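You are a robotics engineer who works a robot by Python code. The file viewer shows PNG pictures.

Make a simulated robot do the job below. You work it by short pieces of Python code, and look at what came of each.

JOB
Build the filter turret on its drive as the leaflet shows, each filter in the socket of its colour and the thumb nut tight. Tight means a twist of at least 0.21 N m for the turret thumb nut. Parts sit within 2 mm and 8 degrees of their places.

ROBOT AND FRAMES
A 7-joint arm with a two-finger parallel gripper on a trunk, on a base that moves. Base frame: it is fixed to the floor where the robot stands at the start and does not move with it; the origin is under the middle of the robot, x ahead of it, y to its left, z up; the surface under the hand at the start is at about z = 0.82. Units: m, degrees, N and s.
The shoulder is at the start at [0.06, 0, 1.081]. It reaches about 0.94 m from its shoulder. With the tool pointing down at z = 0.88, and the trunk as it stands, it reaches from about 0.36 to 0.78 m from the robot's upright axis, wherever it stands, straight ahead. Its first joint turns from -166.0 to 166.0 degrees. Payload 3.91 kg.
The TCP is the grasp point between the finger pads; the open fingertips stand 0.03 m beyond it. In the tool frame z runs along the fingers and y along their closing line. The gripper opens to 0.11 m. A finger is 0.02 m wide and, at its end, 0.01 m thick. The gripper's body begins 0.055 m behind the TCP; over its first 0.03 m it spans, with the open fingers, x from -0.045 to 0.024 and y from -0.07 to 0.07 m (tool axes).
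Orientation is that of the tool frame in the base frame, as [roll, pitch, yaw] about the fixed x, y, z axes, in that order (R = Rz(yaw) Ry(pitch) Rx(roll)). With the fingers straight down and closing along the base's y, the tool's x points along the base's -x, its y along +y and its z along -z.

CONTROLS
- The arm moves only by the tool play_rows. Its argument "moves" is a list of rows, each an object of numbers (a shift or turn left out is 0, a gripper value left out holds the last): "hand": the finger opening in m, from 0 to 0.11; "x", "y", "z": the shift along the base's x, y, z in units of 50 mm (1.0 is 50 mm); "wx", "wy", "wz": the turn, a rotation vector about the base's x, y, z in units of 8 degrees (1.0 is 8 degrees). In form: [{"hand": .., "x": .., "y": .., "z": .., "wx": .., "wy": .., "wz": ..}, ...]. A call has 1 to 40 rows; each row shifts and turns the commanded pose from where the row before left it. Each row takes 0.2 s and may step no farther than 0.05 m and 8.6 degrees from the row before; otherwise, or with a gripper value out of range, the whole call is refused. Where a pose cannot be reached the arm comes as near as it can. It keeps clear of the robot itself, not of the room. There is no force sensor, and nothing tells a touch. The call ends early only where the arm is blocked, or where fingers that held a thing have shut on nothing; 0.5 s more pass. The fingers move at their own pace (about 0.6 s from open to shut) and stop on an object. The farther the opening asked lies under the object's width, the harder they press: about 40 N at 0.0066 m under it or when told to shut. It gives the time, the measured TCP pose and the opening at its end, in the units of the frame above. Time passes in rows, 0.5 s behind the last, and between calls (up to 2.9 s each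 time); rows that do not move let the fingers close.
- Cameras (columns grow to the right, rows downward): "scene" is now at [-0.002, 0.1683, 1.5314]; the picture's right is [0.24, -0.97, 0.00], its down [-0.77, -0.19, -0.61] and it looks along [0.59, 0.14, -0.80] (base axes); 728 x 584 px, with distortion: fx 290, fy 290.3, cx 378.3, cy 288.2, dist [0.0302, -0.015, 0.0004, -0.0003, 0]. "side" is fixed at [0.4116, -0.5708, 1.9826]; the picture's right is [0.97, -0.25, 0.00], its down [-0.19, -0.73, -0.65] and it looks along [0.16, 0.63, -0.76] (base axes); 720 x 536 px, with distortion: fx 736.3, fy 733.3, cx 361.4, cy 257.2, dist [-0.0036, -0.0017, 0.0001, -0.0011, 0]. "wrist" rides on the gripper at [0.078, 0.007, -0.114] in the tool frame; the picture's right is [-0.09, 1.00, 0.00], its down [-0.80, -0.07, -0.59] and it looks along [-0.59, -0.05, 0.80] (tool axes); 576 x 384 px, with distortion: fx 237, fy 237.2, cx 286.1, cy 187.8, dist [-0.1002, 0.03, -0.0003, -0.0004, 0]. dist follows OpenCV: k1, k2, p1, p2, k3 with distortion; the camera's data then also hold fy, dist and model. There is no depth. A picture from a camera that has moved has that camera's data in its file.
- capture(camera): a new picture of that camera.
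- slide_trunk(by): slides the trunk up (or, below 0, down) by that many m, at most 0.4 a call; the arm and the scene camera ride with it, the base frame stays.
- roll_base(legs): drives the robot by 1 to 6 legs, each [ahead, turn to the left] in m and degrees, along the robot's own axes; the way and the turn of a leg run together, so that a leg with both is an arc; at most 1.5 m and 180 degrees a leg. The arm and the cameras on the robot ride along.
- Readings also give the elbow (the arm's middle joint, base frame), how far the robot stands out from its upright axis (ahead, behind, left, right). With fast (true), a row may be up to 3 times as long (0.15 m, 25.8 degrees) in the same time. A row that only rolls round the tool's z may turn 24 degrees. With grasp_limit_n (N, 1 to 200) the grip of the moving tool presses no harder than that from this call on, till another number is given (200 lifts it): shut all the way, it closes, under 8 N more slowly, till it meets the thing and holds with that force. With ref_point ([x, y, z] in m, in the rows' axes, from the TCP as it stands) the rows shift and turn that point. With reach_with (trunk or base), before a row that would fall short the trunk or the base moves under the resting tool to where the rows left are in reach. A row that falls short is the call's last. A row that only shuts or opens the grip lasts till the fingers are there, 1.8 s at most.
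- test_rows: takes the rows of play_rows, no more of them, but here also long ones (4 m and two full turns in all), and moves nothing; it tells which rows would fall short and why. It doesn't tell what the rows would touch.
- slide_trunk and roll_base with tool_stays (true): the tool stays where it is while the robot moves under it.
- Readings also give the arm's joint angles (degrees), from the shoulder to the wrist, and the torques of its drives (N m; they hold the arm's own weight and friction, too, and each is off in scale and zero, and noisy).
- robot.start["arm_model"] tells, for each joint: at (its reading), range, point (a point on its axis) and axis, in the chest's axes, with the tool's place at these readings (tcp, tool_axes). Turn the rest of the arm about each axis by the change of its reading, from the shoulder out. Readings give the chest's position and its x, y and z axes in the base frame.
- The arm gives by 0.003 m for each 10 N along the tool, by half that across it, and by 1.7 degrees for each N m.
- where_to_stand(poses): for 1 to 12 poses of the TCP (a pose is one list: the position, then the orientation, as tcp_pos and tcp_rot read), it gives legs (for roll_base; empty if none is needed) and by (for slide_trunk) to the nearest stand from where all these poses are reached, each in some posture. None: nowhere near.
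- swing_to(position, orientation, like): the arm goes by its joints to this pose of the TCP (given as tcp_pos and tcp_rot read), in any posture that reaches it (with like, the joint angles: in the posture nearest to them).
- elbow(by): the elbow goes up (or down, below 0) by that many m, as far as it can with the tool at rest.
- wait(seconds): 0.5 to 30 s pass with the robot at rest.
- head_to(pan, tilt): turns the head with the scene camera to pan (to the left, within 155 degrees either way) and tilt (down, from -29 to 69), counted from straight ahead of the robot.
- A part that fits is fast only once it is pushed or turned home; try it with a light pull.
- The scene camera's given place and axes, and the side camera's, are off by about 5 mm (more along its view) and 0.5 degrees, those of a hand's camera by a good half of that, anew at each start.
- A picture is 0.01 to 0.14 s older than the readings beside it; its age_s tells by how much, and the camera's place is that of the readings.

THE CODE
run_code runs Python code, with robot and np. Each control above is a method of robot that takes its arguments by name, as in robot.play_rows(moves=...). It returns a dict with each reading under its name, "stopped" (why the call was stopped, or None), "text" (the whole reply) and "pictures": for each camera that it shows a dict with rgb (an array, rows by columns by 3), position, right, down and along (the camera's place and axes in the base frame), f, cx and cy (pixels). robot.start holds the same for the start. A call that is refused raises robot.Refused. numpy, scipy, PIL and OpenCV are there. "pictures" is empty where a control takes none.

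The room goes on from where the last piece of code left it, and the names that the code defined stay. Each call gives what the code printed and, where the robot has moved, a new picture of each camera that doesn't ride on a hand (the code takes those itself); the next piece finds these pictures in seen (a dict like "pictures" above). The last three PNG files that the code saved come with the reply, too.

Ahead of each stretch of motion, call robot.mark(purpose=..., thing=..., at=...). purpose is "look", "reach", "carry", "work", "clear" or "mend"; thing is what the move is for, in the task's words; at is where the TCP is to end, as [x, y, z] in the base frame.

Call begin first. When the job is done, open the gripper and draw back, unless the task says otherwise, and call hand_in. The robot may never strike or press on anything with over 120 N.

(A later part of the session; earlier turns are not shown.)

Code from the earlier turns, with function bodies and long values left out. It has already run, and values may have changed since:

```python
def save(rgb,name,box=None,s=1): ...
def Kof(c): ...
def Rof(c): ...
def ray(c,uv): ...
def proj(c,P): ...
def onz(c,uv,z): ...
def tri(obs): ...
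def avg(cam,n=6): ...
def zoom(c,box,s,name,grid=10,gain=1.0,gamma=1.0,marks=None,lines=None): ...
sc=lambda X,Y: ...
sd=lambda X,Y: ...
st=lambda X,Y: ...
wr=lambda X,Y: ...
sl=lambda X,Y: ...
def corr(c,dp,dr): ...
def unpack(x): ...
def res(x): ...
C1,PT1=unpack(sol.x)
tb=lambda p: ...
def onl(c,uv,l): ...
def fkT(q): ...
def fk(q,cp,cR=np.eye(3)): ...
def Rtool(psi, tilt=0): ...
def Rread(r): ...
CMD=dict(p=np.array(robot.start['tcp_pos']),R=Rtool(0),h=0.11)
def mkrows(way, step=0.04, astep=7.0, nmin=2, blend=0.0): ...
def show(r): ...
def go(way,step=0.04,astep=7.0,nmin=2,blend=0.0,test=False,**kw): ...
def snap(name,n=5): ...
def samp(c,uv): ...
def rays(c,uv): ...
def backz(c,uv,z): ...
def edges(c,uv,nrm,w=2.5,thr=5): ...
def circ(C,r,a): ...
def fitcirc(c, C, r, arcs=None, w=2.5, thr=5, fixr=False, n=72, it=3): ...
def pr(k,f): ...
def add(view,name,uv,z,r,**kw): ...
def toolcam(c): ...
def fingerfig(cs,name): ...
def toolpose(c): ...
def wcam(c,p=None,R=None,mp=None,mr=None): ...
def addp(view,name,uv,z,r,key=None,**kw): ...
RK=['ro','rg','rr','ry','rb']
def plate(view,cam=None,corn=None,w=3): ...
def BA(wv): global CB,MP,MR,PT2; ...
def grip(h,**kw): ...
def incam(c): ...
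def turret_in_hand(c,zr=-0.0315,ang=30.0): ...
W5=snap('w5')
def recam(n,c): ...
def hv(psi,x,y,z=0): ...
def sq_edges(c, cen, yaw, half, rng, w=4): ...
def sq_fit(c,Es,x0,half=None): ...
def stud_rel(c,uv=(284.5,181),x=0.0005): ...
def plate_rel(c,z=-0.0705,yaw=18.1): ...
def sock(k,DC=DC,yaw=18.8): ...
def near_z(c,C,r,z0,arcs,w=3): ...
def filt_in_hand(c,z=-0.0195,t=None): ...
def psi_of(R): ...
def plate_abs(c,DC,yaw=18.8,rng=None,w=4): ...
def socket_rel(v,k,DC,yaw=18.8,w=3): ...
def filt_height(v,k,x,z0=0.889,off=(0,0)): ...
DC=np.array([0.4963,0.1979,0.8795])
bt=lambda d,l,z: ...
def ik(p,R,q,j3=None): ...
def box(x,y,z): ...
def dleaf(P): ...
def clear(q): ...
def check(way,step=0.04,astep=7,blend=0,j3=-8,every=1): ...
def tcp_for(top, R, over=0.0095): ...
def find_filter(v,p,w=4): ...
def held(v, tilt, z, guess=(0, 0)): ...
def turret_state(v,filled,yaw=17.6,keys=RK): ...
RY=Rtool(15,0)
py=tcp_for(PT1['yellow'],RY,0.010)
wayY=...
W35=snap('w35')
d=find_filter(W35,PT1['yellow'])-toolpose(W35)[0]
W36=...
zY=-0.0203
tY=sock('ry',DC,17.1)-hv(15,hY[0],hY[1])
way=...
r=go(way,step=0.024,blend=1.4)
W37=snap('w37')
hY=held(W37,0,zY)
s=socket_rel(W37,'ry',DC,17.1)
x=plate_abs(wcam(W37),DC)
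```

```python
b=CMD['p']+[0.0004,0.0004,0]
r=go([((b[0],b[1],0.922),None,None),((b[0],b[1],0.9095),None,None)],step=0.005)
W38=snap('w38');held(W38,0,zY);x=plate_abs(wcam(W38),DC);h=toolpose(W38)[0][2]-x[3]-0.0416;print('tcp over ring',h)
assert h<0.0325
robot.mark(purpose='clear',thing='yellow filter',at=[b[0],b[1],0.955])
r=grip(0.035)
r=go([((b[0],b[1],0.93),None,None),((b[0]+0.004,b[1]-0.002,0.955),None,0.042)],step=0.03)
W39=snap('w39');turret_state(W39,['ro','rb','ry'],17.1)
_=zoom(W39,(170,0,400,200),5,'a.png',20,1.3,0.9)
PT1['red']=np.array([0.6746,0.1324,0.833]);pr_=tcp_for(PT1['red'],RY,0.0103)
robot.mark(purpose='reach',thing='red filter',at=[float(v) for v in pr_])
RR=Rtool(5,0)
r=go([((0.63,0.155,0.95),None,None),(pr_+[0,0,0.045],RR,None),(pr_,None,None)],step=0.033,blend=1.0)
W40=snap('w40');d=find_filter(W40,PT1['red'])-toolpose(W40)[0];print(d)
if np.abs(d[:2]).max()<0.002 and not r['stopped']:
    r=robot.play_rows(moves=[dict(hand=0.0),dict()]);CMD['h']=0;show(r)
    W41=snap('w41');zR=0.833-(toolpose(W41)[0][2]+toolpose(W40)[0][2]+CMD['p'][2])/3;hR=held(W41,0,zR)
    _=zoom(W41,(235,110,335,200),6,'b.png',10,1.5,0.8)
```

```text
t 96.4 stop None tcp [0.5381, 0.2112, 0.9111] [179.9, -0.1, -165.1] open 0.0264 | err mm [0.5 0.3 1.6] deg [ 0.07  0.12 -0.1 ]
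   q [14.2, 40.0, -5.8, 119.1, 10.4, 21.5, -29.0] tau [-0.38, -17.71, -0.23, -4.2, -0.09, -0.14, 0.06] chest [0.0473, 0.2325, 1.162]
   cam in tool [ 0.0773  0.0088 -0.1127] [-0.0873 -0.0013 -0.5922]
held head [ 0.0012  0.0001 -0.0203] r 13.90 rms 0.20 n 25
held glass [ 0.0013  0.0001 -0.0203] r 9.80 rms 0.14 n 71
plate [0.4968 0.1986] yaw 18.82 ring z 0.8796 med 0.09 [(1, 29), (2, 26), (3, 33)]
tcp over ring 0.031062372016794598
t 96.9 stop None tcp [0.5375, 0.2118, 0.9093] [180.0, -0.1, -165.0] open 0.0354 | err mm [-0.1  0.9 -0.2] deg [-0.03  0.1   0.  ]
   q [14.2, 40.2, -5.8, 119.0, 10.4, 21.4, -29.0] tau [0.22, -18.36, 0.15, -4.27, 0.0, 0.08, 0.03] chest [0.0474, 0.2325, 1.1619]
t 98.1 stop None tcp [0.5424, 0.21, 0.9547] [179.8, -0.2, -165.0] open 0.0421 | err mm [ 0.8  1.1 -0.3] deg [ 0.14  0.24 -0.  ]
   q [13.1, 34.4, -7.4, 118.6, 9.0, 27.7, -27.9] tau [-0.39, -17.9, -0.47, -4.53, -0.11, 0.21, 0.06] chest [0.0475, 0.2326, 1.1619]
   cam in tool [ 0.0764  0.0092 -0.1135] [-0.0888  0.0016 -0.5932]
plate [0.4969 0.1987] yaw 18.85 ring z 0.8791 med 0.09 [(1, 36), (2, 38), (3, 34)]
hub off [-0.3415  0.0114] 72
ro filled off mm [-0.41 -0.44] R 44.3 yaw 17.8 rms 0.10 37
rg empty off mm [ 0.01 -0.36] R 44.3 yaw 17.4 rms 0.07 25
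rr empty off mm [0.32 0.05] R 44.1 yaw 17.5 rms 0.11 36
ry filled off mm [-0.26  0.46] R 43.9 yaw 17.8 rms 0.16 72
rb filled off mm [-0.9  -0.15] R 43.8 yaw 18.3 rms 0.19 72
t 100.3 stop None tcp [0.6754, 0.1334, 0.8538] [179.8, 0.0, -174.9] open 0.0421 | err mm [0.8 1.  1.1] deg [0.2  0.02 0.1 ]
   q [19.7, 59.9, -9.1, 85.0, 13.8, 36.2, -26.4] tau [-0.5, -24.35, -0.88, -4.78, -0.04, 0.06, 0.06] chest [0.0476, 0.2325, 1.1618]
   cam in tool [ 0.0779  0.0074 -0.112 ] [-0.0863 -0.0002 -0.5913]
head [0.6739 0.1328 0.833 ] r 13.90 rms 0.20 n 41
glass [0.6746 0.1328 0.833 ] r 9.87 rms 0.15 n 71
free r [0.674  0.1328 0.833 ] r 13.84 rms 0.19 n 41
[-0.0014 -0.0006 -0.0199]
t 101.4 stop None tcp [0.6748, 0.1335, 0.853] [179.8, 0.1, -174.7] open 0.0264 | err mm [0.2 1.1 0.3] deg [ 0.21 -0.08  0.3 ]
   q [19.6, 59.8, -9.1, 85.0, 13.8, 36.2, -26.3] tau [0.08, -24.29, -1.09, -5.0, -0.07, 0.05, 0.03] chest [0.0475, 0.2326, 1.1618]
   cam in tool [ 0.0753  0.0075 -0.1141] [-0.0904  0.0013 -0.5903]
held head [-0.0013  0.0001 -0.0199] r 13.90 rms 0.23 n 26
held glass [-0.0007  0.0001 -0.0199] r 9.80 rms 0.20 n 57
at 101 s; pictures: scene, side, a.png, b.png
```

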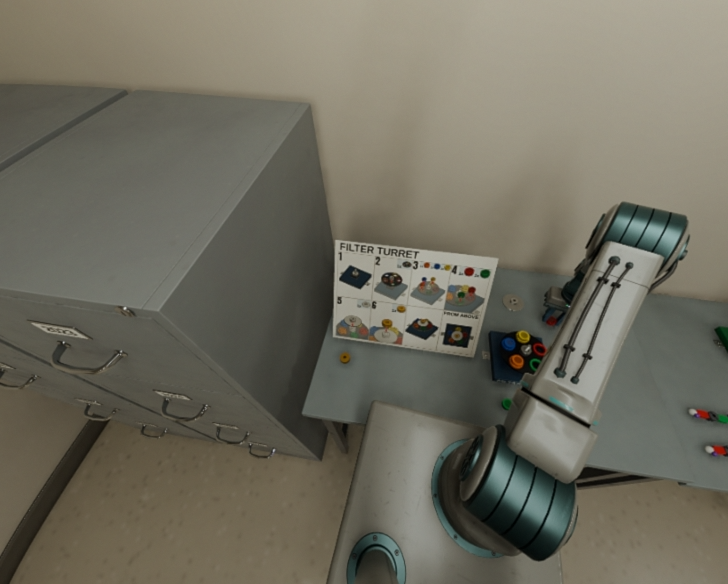

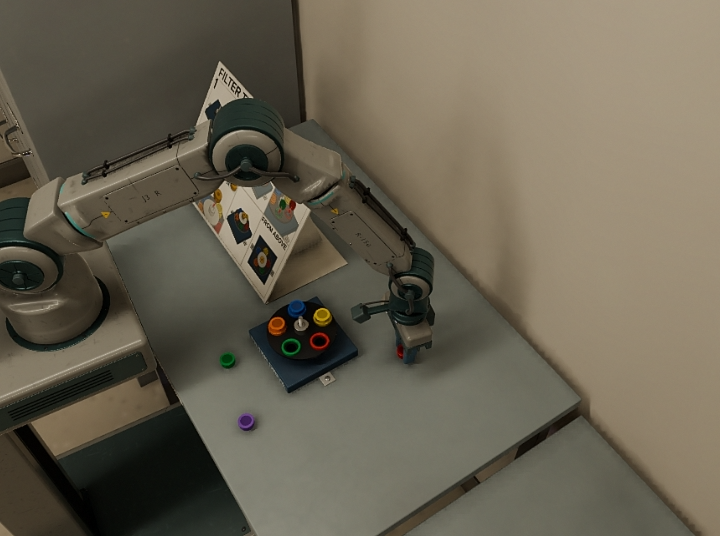

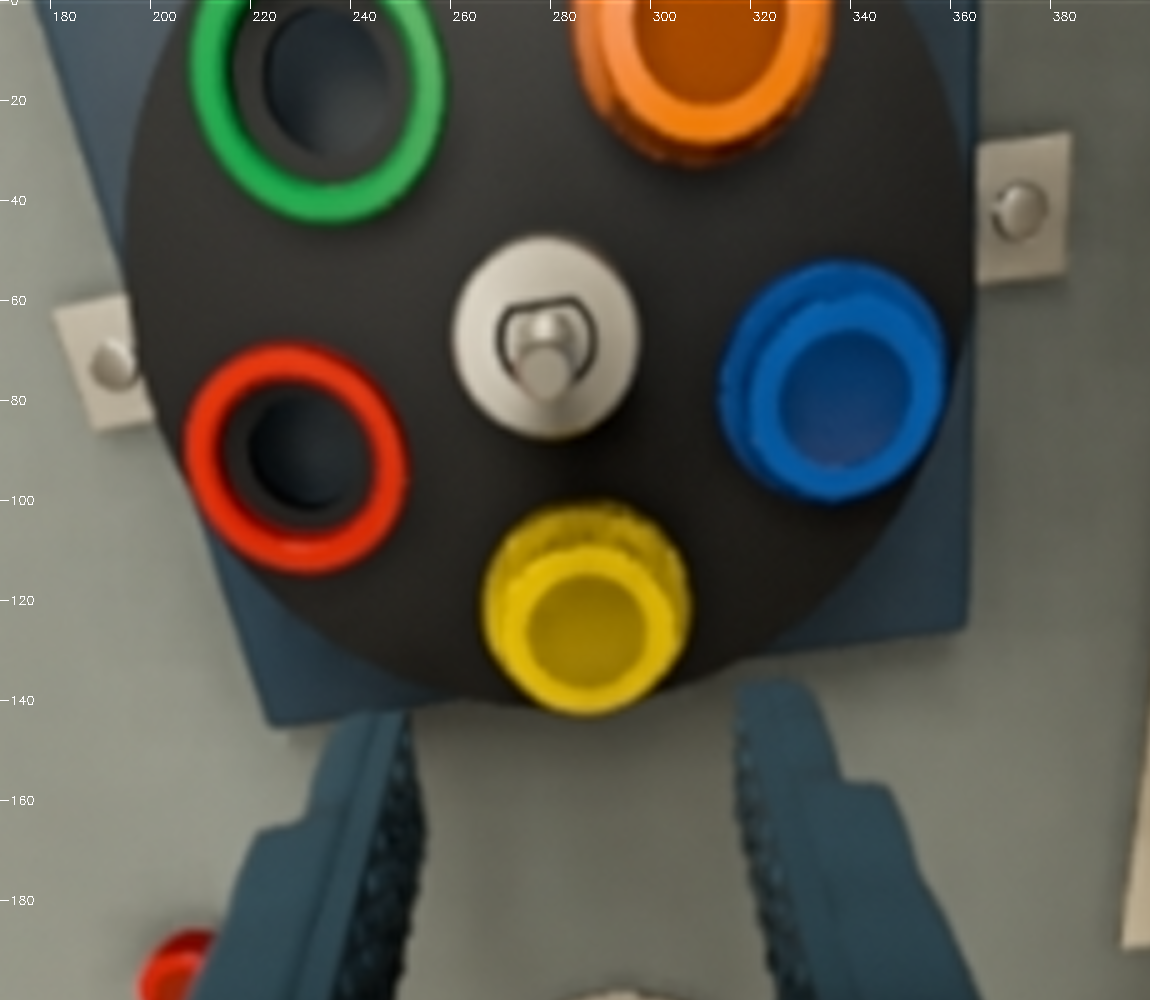

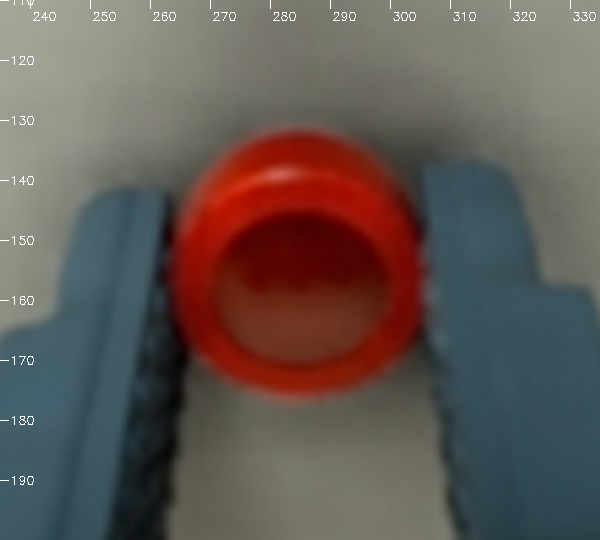

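```python
hR=np.array([-0.001,0.0001]);RR=Rtool(-8,0)
tR=sock('rr',DC,17.5)-hv(-8,hR[0],hR[1]);tR[2]=0.930
robot.mark(purpose='carry',thing='red filter',at=[tR[0],tR[1],0.910])
way=[(CMD['p']+[0,0,0.045],None,None),((0.62,0.143,0.952),None,None),(tR+[0,0,0.025],RR,None),(tR,None,None)]
r=go(way,step=0.024,astep=4,blend=1.2)
W42=snap('w42');held(W42,0,zR)
s=socket_rel(W42,'rr',DC,17.5);x=plate_abs(wcam(W42),DC);s2=sock('rr',np.r_[x[:2],0.8795],17.5);print(s2)
print('shift',(s-toolpose(W42)[0]-hv(-8,hR[0],hR[1]))[:2],(s2-toolpose(W42)[0]-hv(-8,hR[0],hR[1]))[:2])
_=zoom(W42,(190,30,390,200),6,'a.png',20,1.5,0.8)
```

```text
t 104.4 stop None tcp [0.5234, 0.1631, 0.9306] [179.8, -0.4, 172.1] open 0.0264 | err mm [0.6 1.3 0.6] deg [0.25 0.37 0.1 ]
   q [16.4, 37.2, -11.3, 120.6, 17.1, 23.9, -19.1] tau [0.39, -18.18, -0.52, -4.16, -0.02, 0.04, 0.02] chest [0.0476, 0.2325, 1.1618]
   cam in tool [ 0.0769  0.0069 -0.113 ] [-0.0872  0.0032 -0.5949]
held head [-0.0011  0.0004 -0.0199] r 13.90 rms 0.27 n 23
held glass [-0.0008  0.0001 -0.0199] r 9.80 rms 0.21 n 48
rr inner [0.5222 0.1622 0.8784] r 12.50 rms 0.08 n 27
rr outer [0.5231 0.1617 0.8754] r 17.00 rms 0.20 n 29
tool [0.524  0.1625 0.9305] cmd [0.5228 0.1618 0.93  ]
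plate [0.4967 0.1981] yaw 18.90 ring z 0.8800 med 0.06 [(0, 17), (1, 37), (2, 19), (3, 17)]
[0.5222 0.1623 0.8795]
shift [-0.0008 -0.0005] [-0.0008 -0.0005]
at 104 s; pictures: scene, side, a.png
```

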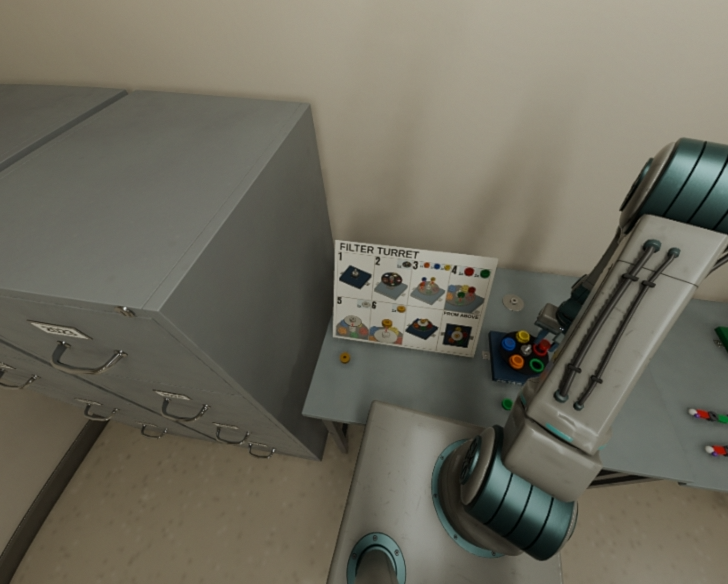

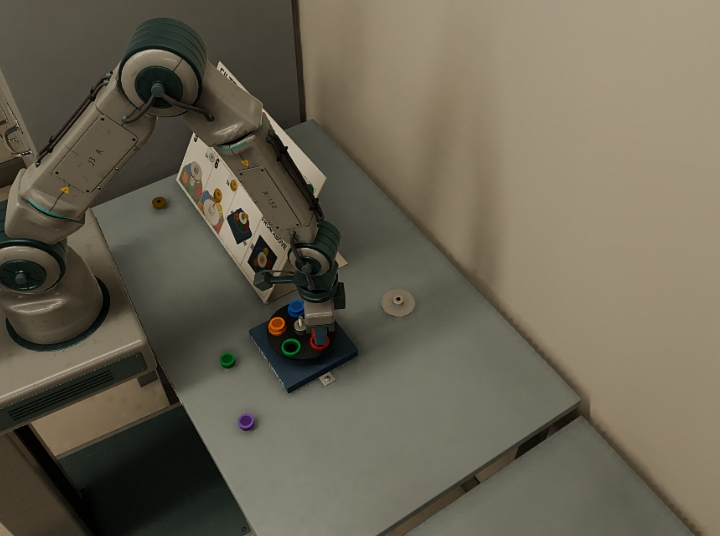

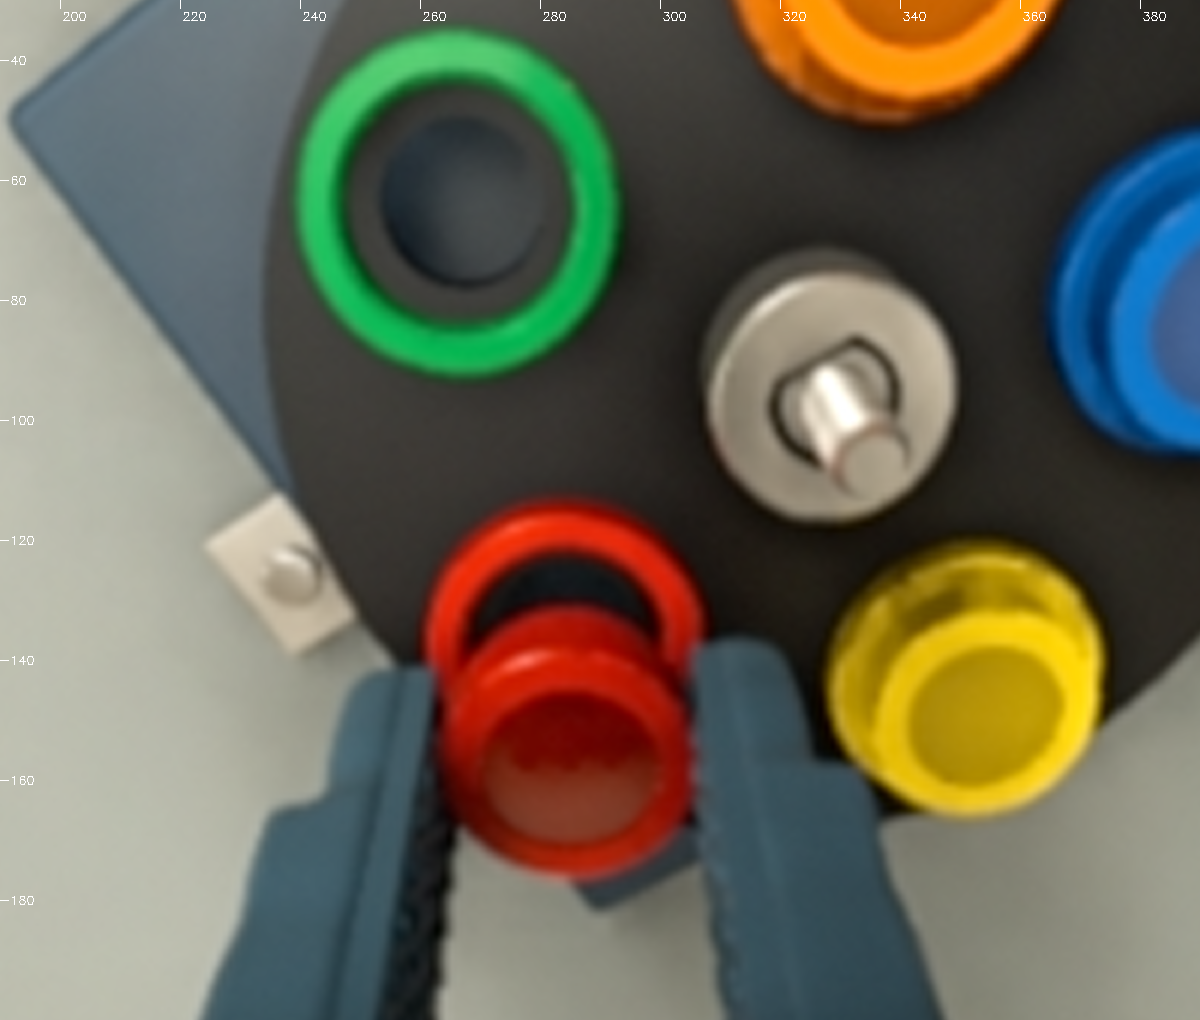

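```python
b=CMD['p']+[-0.0008,-0.0006,0]
r=go([((b[0],b[1],0.922),None,None),((b[0],b[1],0.9096),None,None)],step=0.005)
W43=snap('w43');held(W43,0,zR);x=plate_abs(wcam(W43),DC);h=toolpose(W43)[0][2]-x[3]-0.0416;print('tcp over ring',h)
assert h<0.0325
robot.mark(purpose='clear',thing='red filter',at=[b[0],b[1],0.96])
r=grip(0.035)
r=go([((b[0],b[1],0.945),None,None),((b[0],b[1],0.96),None,0.042)],step=0.03)
W44=snap('w44');turret_state(W44,['ro','rb','ry','rr'],17.5)
_=zoom(W44,(170,0,400,200),5,'a.png',20,1.3,0.9)
PT1['green']=np.array([0.3555,0.1955,0.833])
for psi,tl in ((-8,0),(-8,-12),(-8,-18)):
    RG=Rtool(psi,tl);pg=tcp_for(PT1['green'],RG,0.0095)
    print(psi,tl);check([((0.40,0.18,0.96),RG,None),(pg+[0,0,0.07],None,None),(pg,None,None)],step=0.033,blend=1,every=3)
```

```text
t 105.9 stop None tcp [0.523, 0.1618, 0.9116] [179.9, -0.2, 172.3] open 0.0264 | err mm [1.  0.6 2. ] deg [0.13 0.18 0.3 ]
   q [17.7, 39.8, -9.9, 120.5, 17.8, 21.3, -20.0] tau [0.12, -16.13, -0.07, -3.48, 0.03, 0.0, 0.04] chest [0.0473, 0.2325, 1.1619]
   cam in tool [ 0.0785  0.0065 -0.1134] [-0.0903 -0.0015 -0.5904]
held head [-0.0009  0.0004 -0.0199] r 13.90 rms 0.24 n 22
held glass [-0.0008  0.0001 -0.0199] r 9.80 rms 0.22 n 50
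plate [0.4965 0.1981] yaw 18.91 ring z 0.8803 med 0.06 [(0, 17), (1, 37), (2, 20), (3, 17)]
tcp over ring 0.03111736267406104
t 106.5 stop None tcp [0.5232, 0.1618, 0.9116] [-179.8, 0.1, 172.2] open 0.0355 | err mm [1.2 0.6 2. ] deg [-0.21 -0.07  0.2 ]
   q [17.4, 39.7, -10.1, 120.7, 17.8, 20.8, -19.8] tau [-0.01, -17.05, -0.19, -2.92, -0.05, 0.13, 0.05] chest [0.0474, 0.2325, 1.1618]
t 108.1 stop None tcp [0.5225, 0.1622, 0.9594] [-179.8, 0.0, 172.2] open 0.0423 | err mm [ 0.5  1.  -0.6] deg [-0.2   0.03  0.2 ]
   q [14.8, 33.1, -13.2, 121.2, 15.4, 27.2, -17.6] tau [-0.04, -17.01, -0.98, -4.37, -0.06, 0.09, 0.05] chest [0.0475, 0.2325, 1.1618]
   cam in tool [ 0.0775  0.0079 -0.1139] [-0.0883  0.     -0.5928]
plate [0.4968 0.1985] yaw 18.91 ring z 0.8791 med 0.08 [(0, 18), (1, 47), (2, 27), (3, 31)]
hub off [-0.58    0.0452] 72
ro filled off mm [-1.19 -1.7 ] R 44.6 yaw 20.1 rms 0.19 67
rg empty off mm [ 0.77 -0.82] R 44.2 yaw 18.9 rms 0.08 41
rr filled off mm [1.18 1.25] R 43.7 yaw 19.7 rms 0.12 72
ry filled off mm [-0.81  1.99] R 43.9 yaw 20.3 rms 0.18 72
rb filled off mm [-2.17  0.35] R 44.4 yaw 20.3 rms 0.11 72
-8 0
0 [ 0.537 -0.011  0.96 ] [ 15  32 -13 123  15  26 -18] err 0.0 body 0.111 maxd 0.599
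3 [0.461 0.029 0.96 ] [ 17  25 -11 139  16  17 -20] err 0.0 body 0.121 maxd 0.522
6 [0.403 0.068 0.914] [ 28  32   2 147 -16   3  12] err 11.9 fing 0.115 maxd 0.478
9 [0.4   0.071 0.853] [ 18  45  -8 147 -28 -12  26] err 3.9 body 0.100 maxd 0.466
would fall short: row 6, 7 (row 6: joint 4 at its end (1 is at the shoulder); short by 0.011 m and 0.0 degrees; the last pose is in reach with the trunk moved by -0.25 m; with reach_with the robot looks for a place from which the rows are in reach)
-8 -12
0 [ 0.537 -0.011  0.96 ] [ 15  33 -13 122  15  27 -17] err 0.0 body 0.111 maxd 0.601
3 [0.462 0.028 0.96 ] [ 14  29 -14 133  12  29 -15] err 0.0 body 0.115 maxd 0.541
6 [0.407 0.066 0.913] [ 18  34  -9 142  14  17 -17] err 0.0 body 0.116 maxd 0.491
9 [0.404 0.068 0.853] [ 22  45  -4 140  16   8 -19] err 0.0 body 0.090 maxd 0.488
every row is in reach
-8 -18
0 [ 0.537 -0.011  0.96 ] [ 15  33 -13 122  15  28 -17] err 0.0 body 0.111 maxd 0.602
3 [0.462 0.028 0.96 ] [ 14  30 -14 130  11  35 -14] err 0.0 body 0.113 maxd 0.551
6 [0.409 0.065 0.912] [ 16  36 -10 138  12  25 -15] err 0.0 body 0.110 maxd 0.511
9 [0.406 0.067 0.852] [ 19  46  -6 136  14  17 -16] err 0.0 body 0.084 maxd 0.508
every row is in reach
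at 108 s; pictures: scene, side, a.png
```

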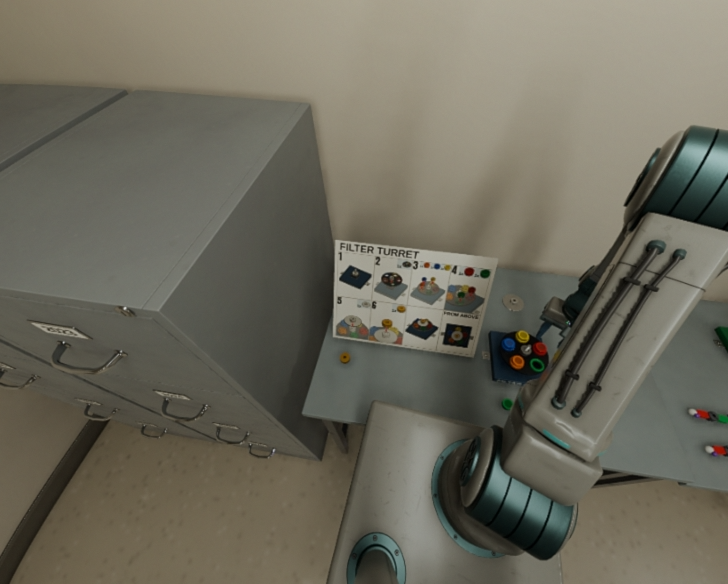

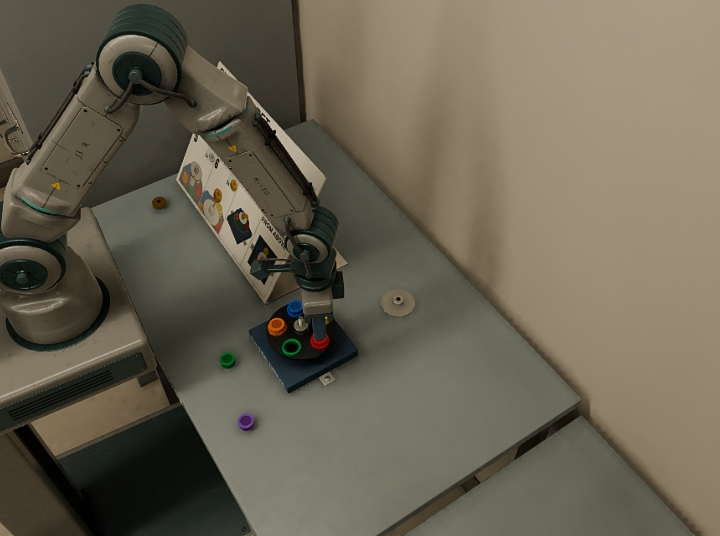

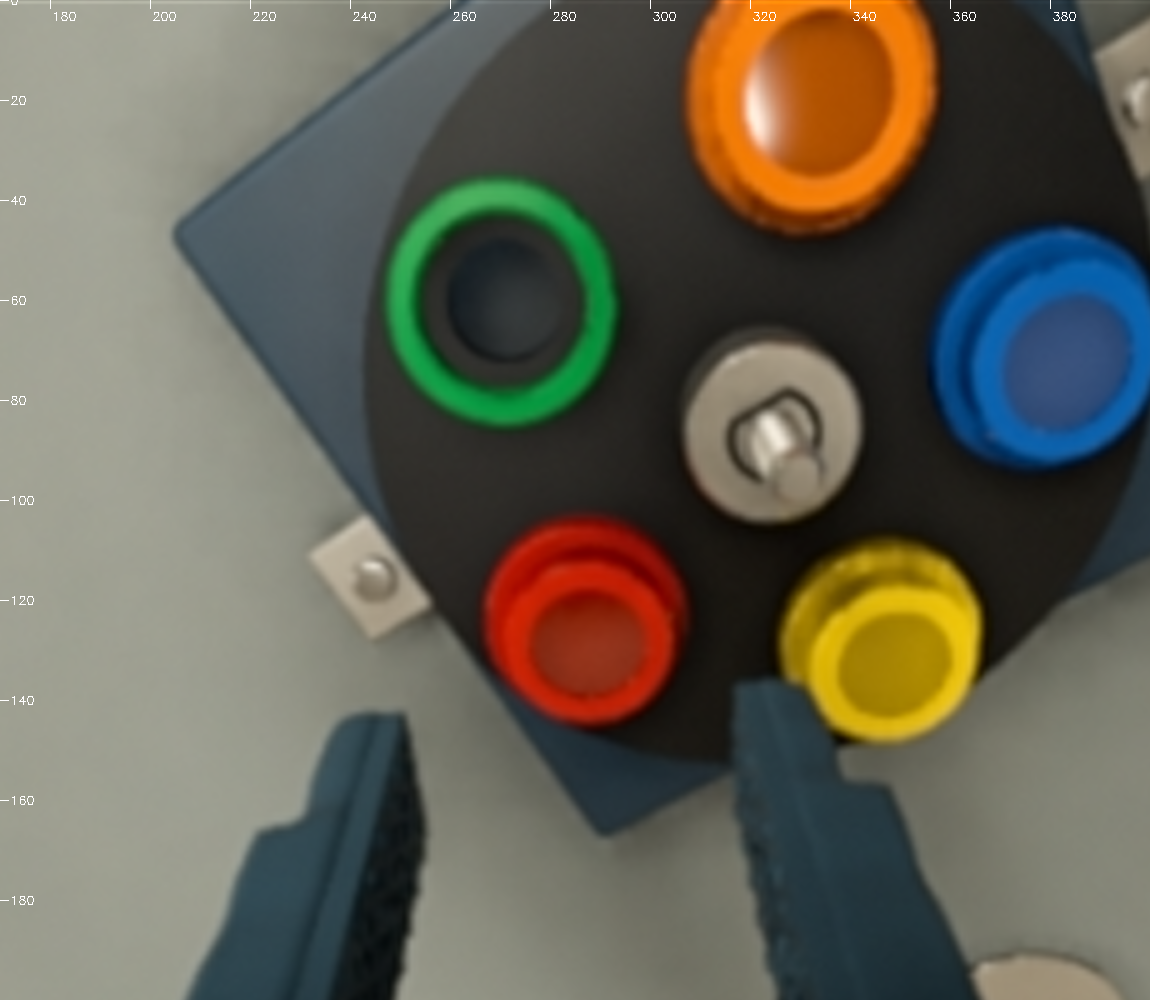

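```python
RG=Rtool(-8,-12);pg=tcp_for(PT1['green'],RG,0.0095)
CMD['p']=CMD['p']+[0.0005,0.0007,0]
robot.mark(purpose='reach',thing='green filter',at=[float(v) for v in pg])
r=go([((0.46,0.155,0.965),Rtool(-8,-6),None),((0.39,0.18,0.955),RG,None),(pg+[0.002,0,0.06],None,None),(pg+[0,0,0.028],None,None)],step=0.03,astep=4,blend=1.0)
W45=snap('w45');g=find_filter(W45,PT1['green']);print(g-toolpose(W45)[0],PT1['green']-CMD['p'])
_=zoom(W45,(170,30,400,220),5,'a.png',20,1.3,0.9)
```

```text
t 110.6 stop None tcp [0.3601, 0.1967, 0.8795] [-179.9, -11.9, 172.3] open 0.0423 | err mm [-0.6  1.9 -1.3] deg [-0.11 -0.09  0.32]
   q [19.2, 39.6, -6.4, 141.7, 17.9, 11.3, -20.6] tau [-0.16, -16.23, -0.07, -0.48, -0.05, 0.41, 0.04] chest [0.0475, 0.2325, 1.1618]
   cam in tool [ 0.0774  0.0066 -0.1129] [-0.0885 -0.0008 -0.5921]
head [0.3541 0.1961 0.833 ] r 13.90 rms 0.16 n 41
glass [0.3543 0.1959 0.833 ] r 9.65 rms 0.09 n 72
free r [0.3542 0.196  0.833 ] r 13.80 rms 0.13 n 41
[-0.0061 -0.0002 -0.0461] [-0.0052  0.0007 -0.0478]
at 111 s; pictures: scene, side, a.png
```

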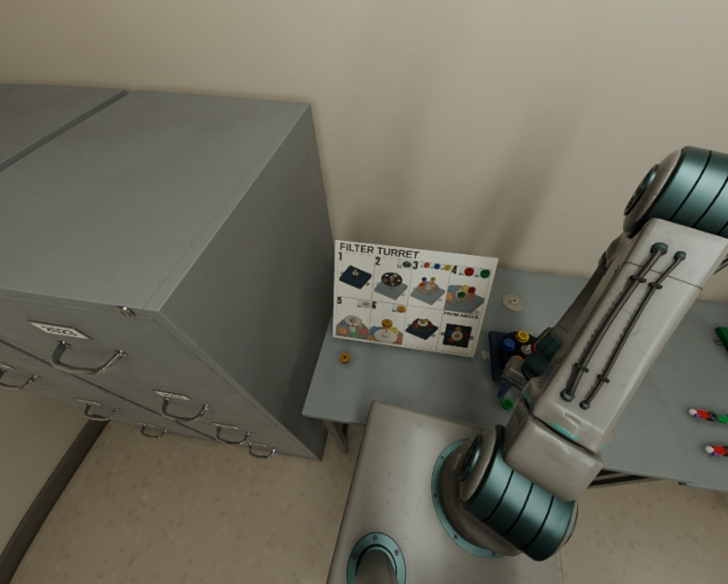

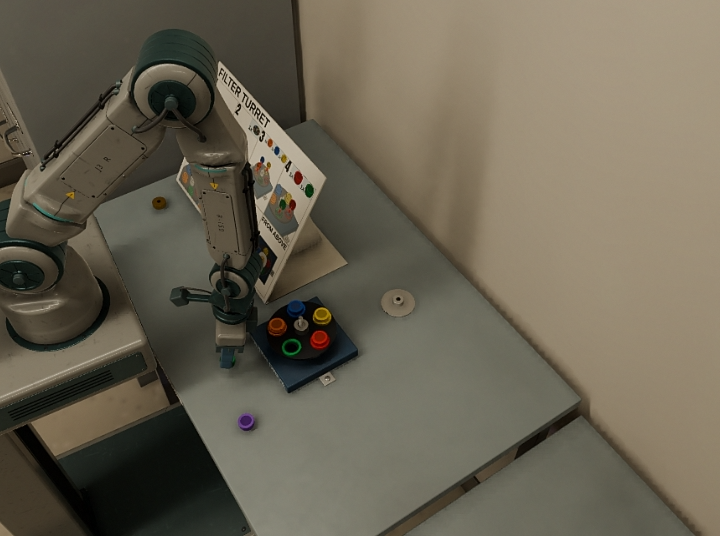

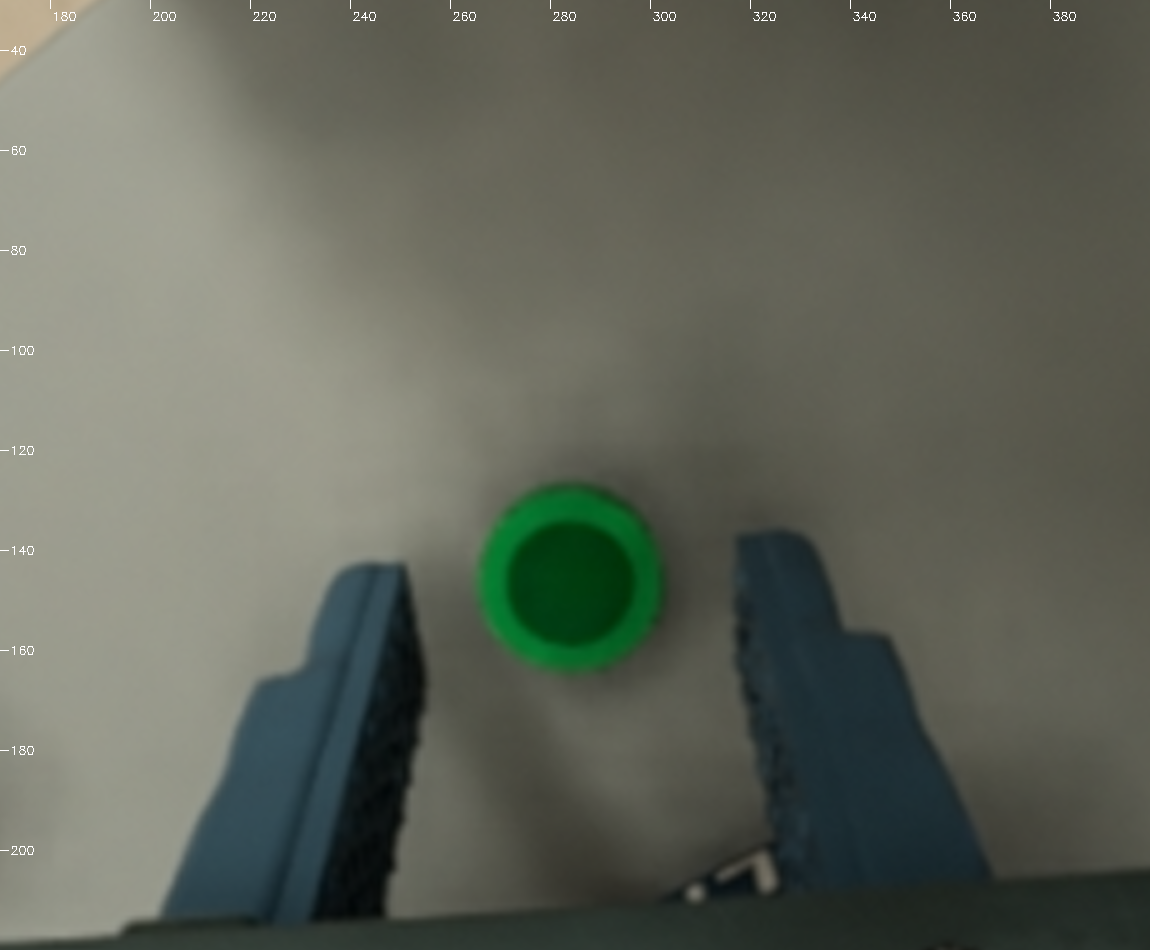

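```python
r=go([(CMD['p']+[-0.0007,-0.0009,-0.0274],None,0.038)],step=0.015)
W46=snap('w46');d=find_filter(W46,PT1['green'])-toolpose(W46)[0];print(d,PT1['green']-pg)
assert np.abs(d-(PT1['green']-pg)).max()<0.0022
r=robot.play_rows(moves=[dict(hand=0.0),dict()]);CMD['h']=0;show(r)
W47=snap('w47');zG=0.833-(toolpose(W46)[0][2]+toolpose(W47)[0][2]+CMD['p'][2])/3;hG=held(W47,-12,zG,(-0.005,0))
assert 0.024<r['opening']<0.029
RG2=Rtool(10,-12);tG=sock('rg',DC,19.6)-hv(10,hG[0],hG[1]);tG[2]=0.932
robot.mark(purpose='carry',thing='green filter',at=[tG[0],tG[1],0.912])
r=go([(CMD['p']+[0.002,0,0.06],None,None),((0.395,0.185,0.955),Rtool(-2,-12),None),(tG+[0,0,0.024],RG2,None),(tG,None,None)],step=0.022,astep=4,blend=1.2)
W48=snap('w48');hG=held(W48,-12,zG,(-0.005,0))
s=socket_rel(W48,'rg',DC,19.6);x=plate_abs(wcam(W48),DC);s2=sock('rg',np.r_[x[:2],0.8795],19.6);print(s2)
print('shift',(s-toolpose(W48)[0]-hv(10,hG[0],hG[1]))[:2],(s2-toolpose(W48)[0]-hv(10,hG[0],hG[1]))[:2])
_=zoom(W48,(190,60,390,220),6,'a.png',20,1.5,0.8)
```

```text
t 111.7 stop None tcp [0.3586, 0.195, 0.8533] [-179.9, -11.9, 172.3] open 0.0381 | err mm [-1.4  1.1 -0.1] deg [-0.11 -0.09  0.32]
   q [21.5, 44.7, -4.1, 140.5, 18.4, 7.1, -21.2] tau [0.16, -16.83, 0.21, 0.2, -0.04, 0.27, 0.0] chest [0.0475, 0.2325, 1.1618]
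   cam in tool [ 0.0777  0.0077 -0.1126] [-0.0877 -0.0018 -0.5931]
head [0.3539 0.1952 0.833 ] r 13.90 rms 0.23 n 38
glass [0.354  0.1953 0.833 ] r 9.70 rms 0.16 n 72
free r [0.354  0.1952 0.833 ] r 13.84 rms 0.23 n 38
[-0.0048  0.     -0.0198] [-0.0052  0.0007 -0.0198]
t 112.5 stop None tcp [0.3585, 0.1951, 0.8533] [-179.9, -11.9, 172.3] open 0.0261 | err mm [-1.5  1.2 -0.1] deg [-0.11 -0.09  0.32]
   q [21.5, 44.6, -4.1, 140.5, 18.4, 7.1, -21.2] tau [-0.24, -16.35, -0.08, -0.1, -0.09, 0.31, 0.03] chest [0.0475, 0.2325, 1.1618]
   cam in tool [ 0.0777  0.0077 -0.1126] [-0.0877 -0.0018 -0.5934]
held head [-0.0043  0.0004 -0.02  ] r 13.90 rms 0.21 n 25
held glass [-0.0044 -0.     -0.02  ] r 9.80 rms 0.18 n 66
t 115.4 stop None tcp [0.4757, 0.1616, 0.9308] [179.9, -12.2, -170.1] open 0.0261 | err mm [-0.1 -0.4 -1.2] deg [ 0.06  0.21 -0.12]
   q [13.6, 37.4, -13.6, 122.1, 7.2, 33.0, -27.3] tau [0.03, -18.52, -0.97, -3.69, -0.09, 0.3, 0.06] chest [0.0477, 0.2325, 1.1616]
   cam in tool [ 0.0785  0.0076 -0.1131] [-0.0889  0.0022 -0.5929]
held head [-0.0042  0.0001 -0.02  ] r 13.90 rms 0.20 n 27
held glass [-0.0044  0.     -0.02  ] r 9.80 rms 0.22 n 72
rg inner [0.4705 0.1615 0.8784] r 12.50 rms 0.18 n 23
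rg outer [0.4711 0.1613 0.8754] r 17.00 rms 0.17 n 29
tool [0.4754 0.1614 0.9306] cmd [0.4758 0.162  0.932 ]
plate [0.4965 0.1978] yaw 18.89 ring z 0.8794 med 0.10 [(0, 47), (1, 25), (2, 23), (3, 34)]
[0.4716 0.1615 0.8795]
shift [-0.0008  0.0008] [0.0004 0.0008]
at 115 s; pictures: scene, side, a.png
```

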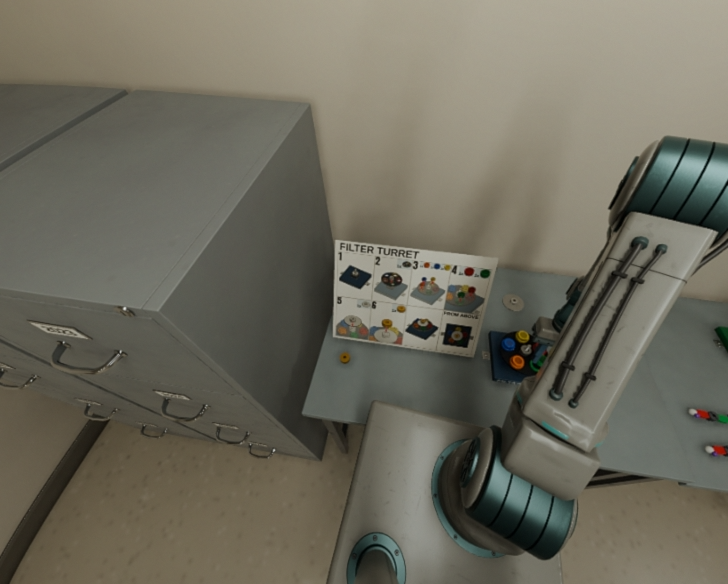

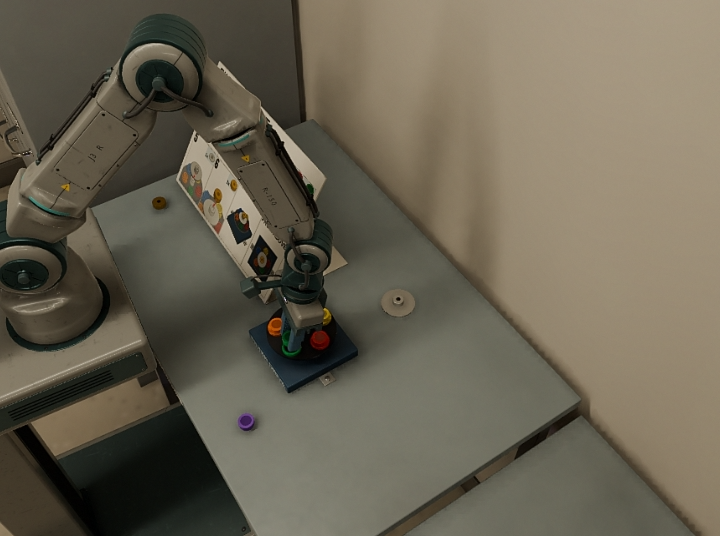

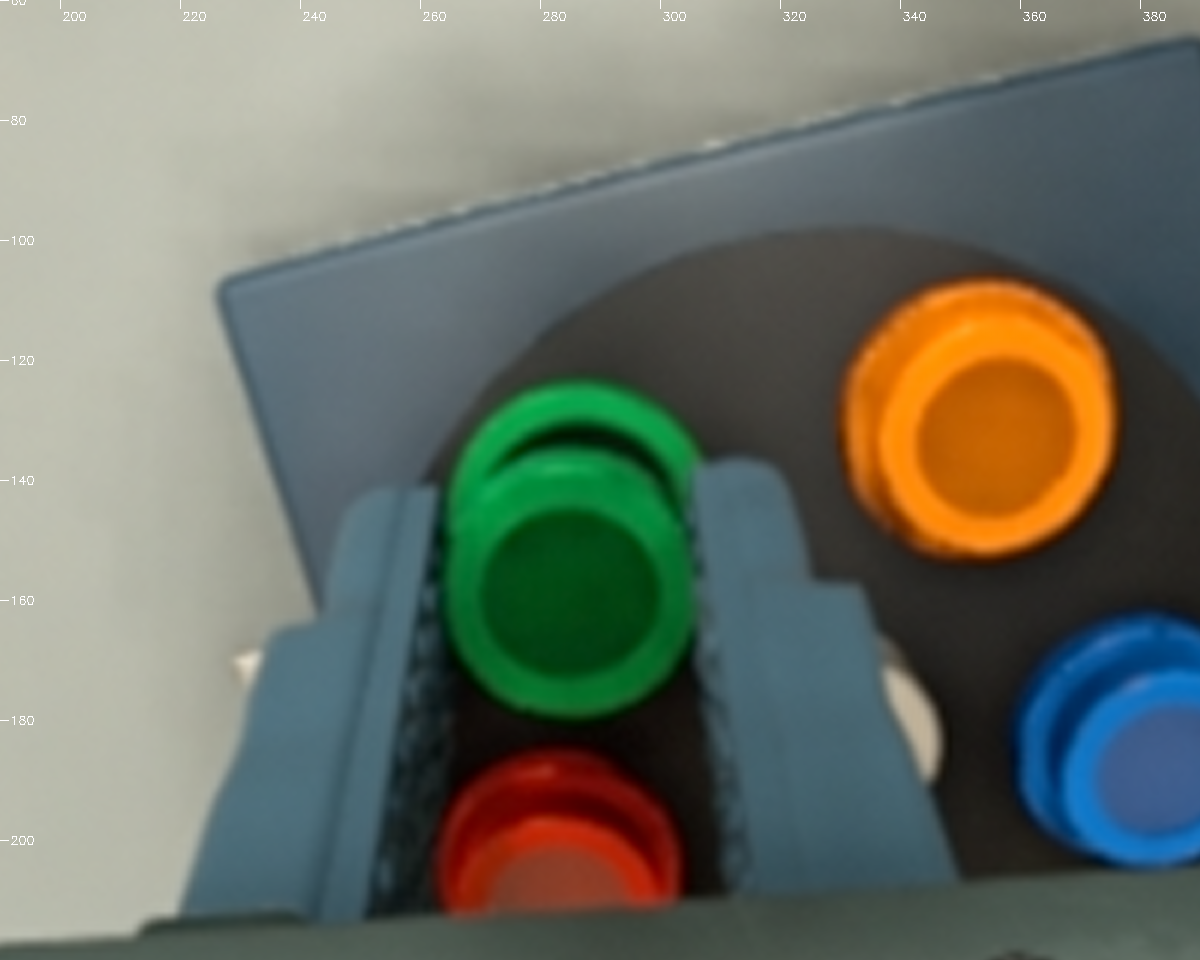

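```python
b=CMD['p']+[-0.0002,0.0007,0]
r=go([((b[0],b[1],0.924),None,None),((b[0],b[1],0.9112),None,None)],step=0.005)
W49=snap('w49');held(W49,-12,zG,(-0.005,0));x=plate_abs(wcam(W49),DC);h=toolpose(W49)[0][2]-x[3]-0.0416;print('tcp over ring',h)
_=zoom(W49,(235,110,335,200),6,'b.png',10,1.5,0.8)
assert h<0.0338
robot.mark(purpose='clear',thing='green filter',at=[b[0],b[1],0.96])
r=grip(0.034)
r=go([((b[0],b[1],0.955),None,None),((b[0]+0.025,b[1]+0.008,0.975),Rtool(10,-8),0.04)],step=0.03,astep=4,blend=0.5)
W50=snap('w50');turret_state(W50,RK,19.6)
_=zoom(W50,(190,30,420,220),5,'a.png',20,1.3,0.9)
```

```text
t 116.9 stop None tcp [0.4749, 0.1631, 0.9117] [179.8, -12.1, -170.2] open 0.0261 | err mm [-0.7  0.4  0.5] deg [ 0.18  0.13 -0.24]
   q [14.3, 40.0, -12.7, 121.8, 7.8, 30.6, -27.6] tau [-0.71, -17.45, -0.91, -2.9, -0.09, -0.01, 0.11] chest [0.0473, 0.2325, 1.1617]
   cam in tool [ 0.0782  0.0051 -0.1143] [-0.0866  0.0024 -0.5923]
held head [-0.0043  0.0001 -0.02  ] r 13.90 rms 0.21 n 27
held glass [-0.0044  0.     -0.02  ] r 9.80 rms 0.22 n 72
plate [0.4963 0.1972] yaw 18.80 ring z 0.8795 med 0.08 [(0, 47), (1, 22), (2, 10), (3, 24)]
tcp over ring 0.03260099198795893
t 117.7 stop None tcp [0.474, 0.1625, 0.911] [-179.9, -12.0, -169.7] open 0.0341 | err mm [-1.6 -0.2 -0.2] deg [-0.1  -0.02  0.32]
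   q [14.2, 40.1, -12.6, 121.9, 7.6, 30.3, -27.8] tau [-0.2, -17.59, -0.87, -3.79, -0.06, 0.27, 0.08] chest [0.0475, 0.2325, 1.1616]
t 119.2 stop None tcp [0.5005, 0.1702, 0.9743] [180.0, -8.3, -169.7] open 0.0402 | err mm [-0.1 -0.5 -0.7] deg [-0.05  0.3   0.3 ]
   q [12.8, 31.8, -13.4, 120.3, 6.9, 36.6, -26.6] tau [0.43, -16.84, -0.89, -4.32, -0.09, 0.19, 0.02] chest [0.0477, 0.2325, 1.1616]
   cam in tool [ 0.0758  0.0068 -0.1135] [-0.0889  0.0011 -0.5917]
plate [0.4977 0.1976] yaw 18.93 ring z 0.8794 med 0.13 [(0, 47), (1, 43), (2, 30), (3, 46)]
hub off [-0.4119  0.1522] 57
ro filled off mm [-0.09  0.45] R 44.2 yaw 19.1 rms 0.25 72
rg filled off mm [-0.57  0.14] R 44.2 yaw 18.9 rms 0.20 72
rr filled off mm [-0.13  0.31] R 43.7 yaw 19.7 rms 0.23 72
ry filled off mm [-0.44  1.17] R 44.0 yaw 21.2 rms 0.22 19
rb filled off mm [-0.34  0.48] R 44.5 yaw 20.0 rms 0.15 72
at 119 s; pictures: scene, side, b.png, a.png
```

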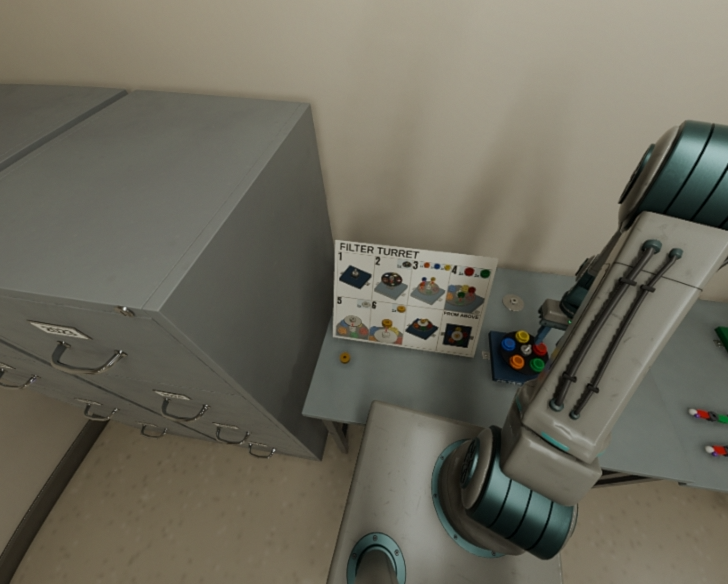

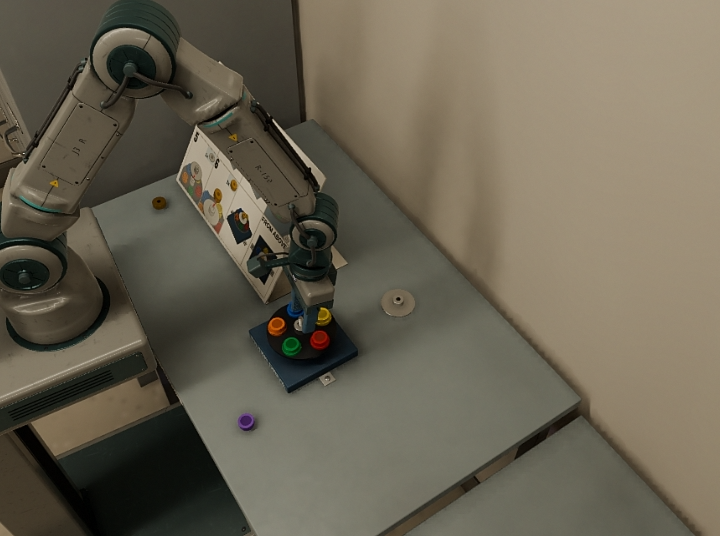

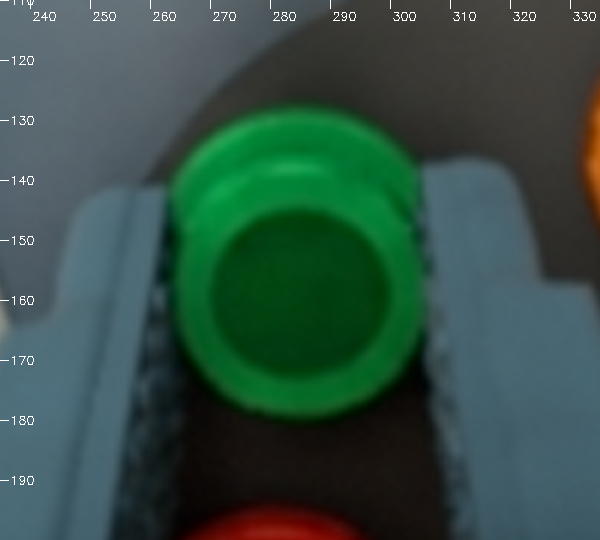

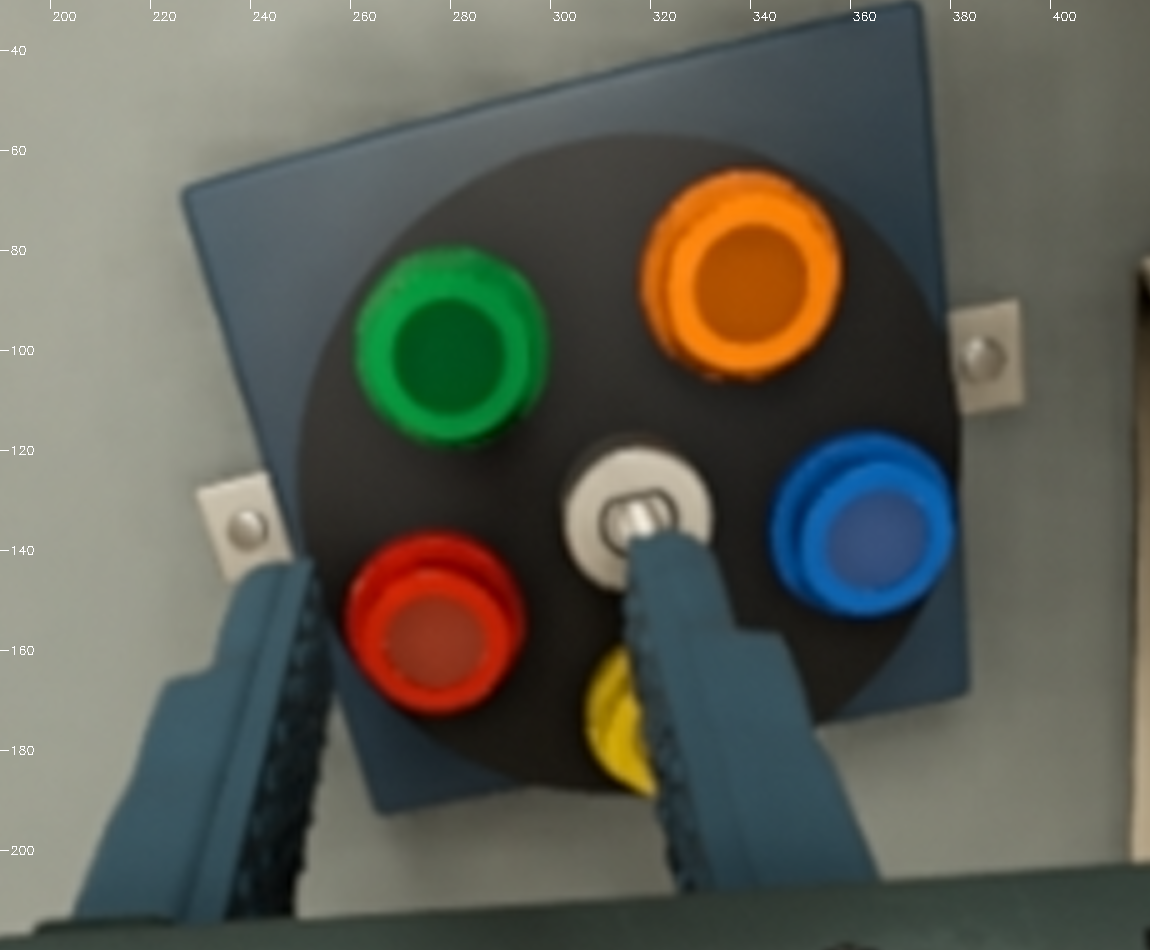

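```python
RC=Rtool(10,0)
way=[((0.62,0.215,0.965),RC,0.034),((0.6965,0.25,0.925),None,None),((0.6965,0.25,0.885),None,None)]
check(way+[((0.6965,0.25,0.852),None,None)],step=0.033,astep=5,blend=1,every=2)
robot.mark(purpose='reach',thing='cover plate',at=[0.6965,0.25,0.852])
r=go(way,step=0.033,astep=5,blend=1)
W51=snap('w51');c=wcam(W51)
_=zoom(W51,(215,70,355,190),9,'a.png',10,1.3,0.9)
_=zoom(W5,(400,140,480,205),12,'b.png',10,1.3,0.9)
D51=recam('d0',avg('side'));_=zoom(D51,(255,290,345,365),10,'c.png',10,1.6,0.8)
```

```text
0 [0.539 0.001 0.974] [ 13  32 -13 119   7  36 -26] err 0.0 body 0.096 maxd 0.612
2 [0.596 0.002 0.97 ] [ 12  36 -11 111   9  37 -24] err 0.0 body 0.080 maxd 0.662
4 [0.66  0.005 0.961] [ 11  41  -9 102  10  37 -21] err 0.0 body 0.070 maxd 0.717
6 [0.717 0.01  0.935] [  9  50  -9  90  10  41 -18] err 0.0 body 0.076 maxd 0.775
8 [0.74  0.012 0.884] [  9  57  -8  84  11  40 -17] err 0.0 fore 0.093 maxd 0.798
10 [0.74  0.012 0.852] [  9  61  -8  82  11  37 -17] err 0.0 fore 0.081 maxd 0.798
every row is in reach
t 121.6 stop None tcp [0.6948, 0.2501, 0.8835] [-179.7, 0.2, -169.9] open 0.034 | err mm [-1.7  0.1 -1.5] deg [-0.26 -0.25  0.1 ]
   q [8.3, 57.2, -8.6, 84.1, 11.1, 39.4, -17.6] tau [-0.63, -24.47, -0.57, -5.6, -0.01, 0.07, 0.06] chest [0.0475, 0.2326, 1.1616]
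   cam in tool [ 0.0763  0.007  -0.1143] [-0.0861  0.0005 -0.5902]
at 122 s; pictures: scene, side, a.png, b.png, c.png
```

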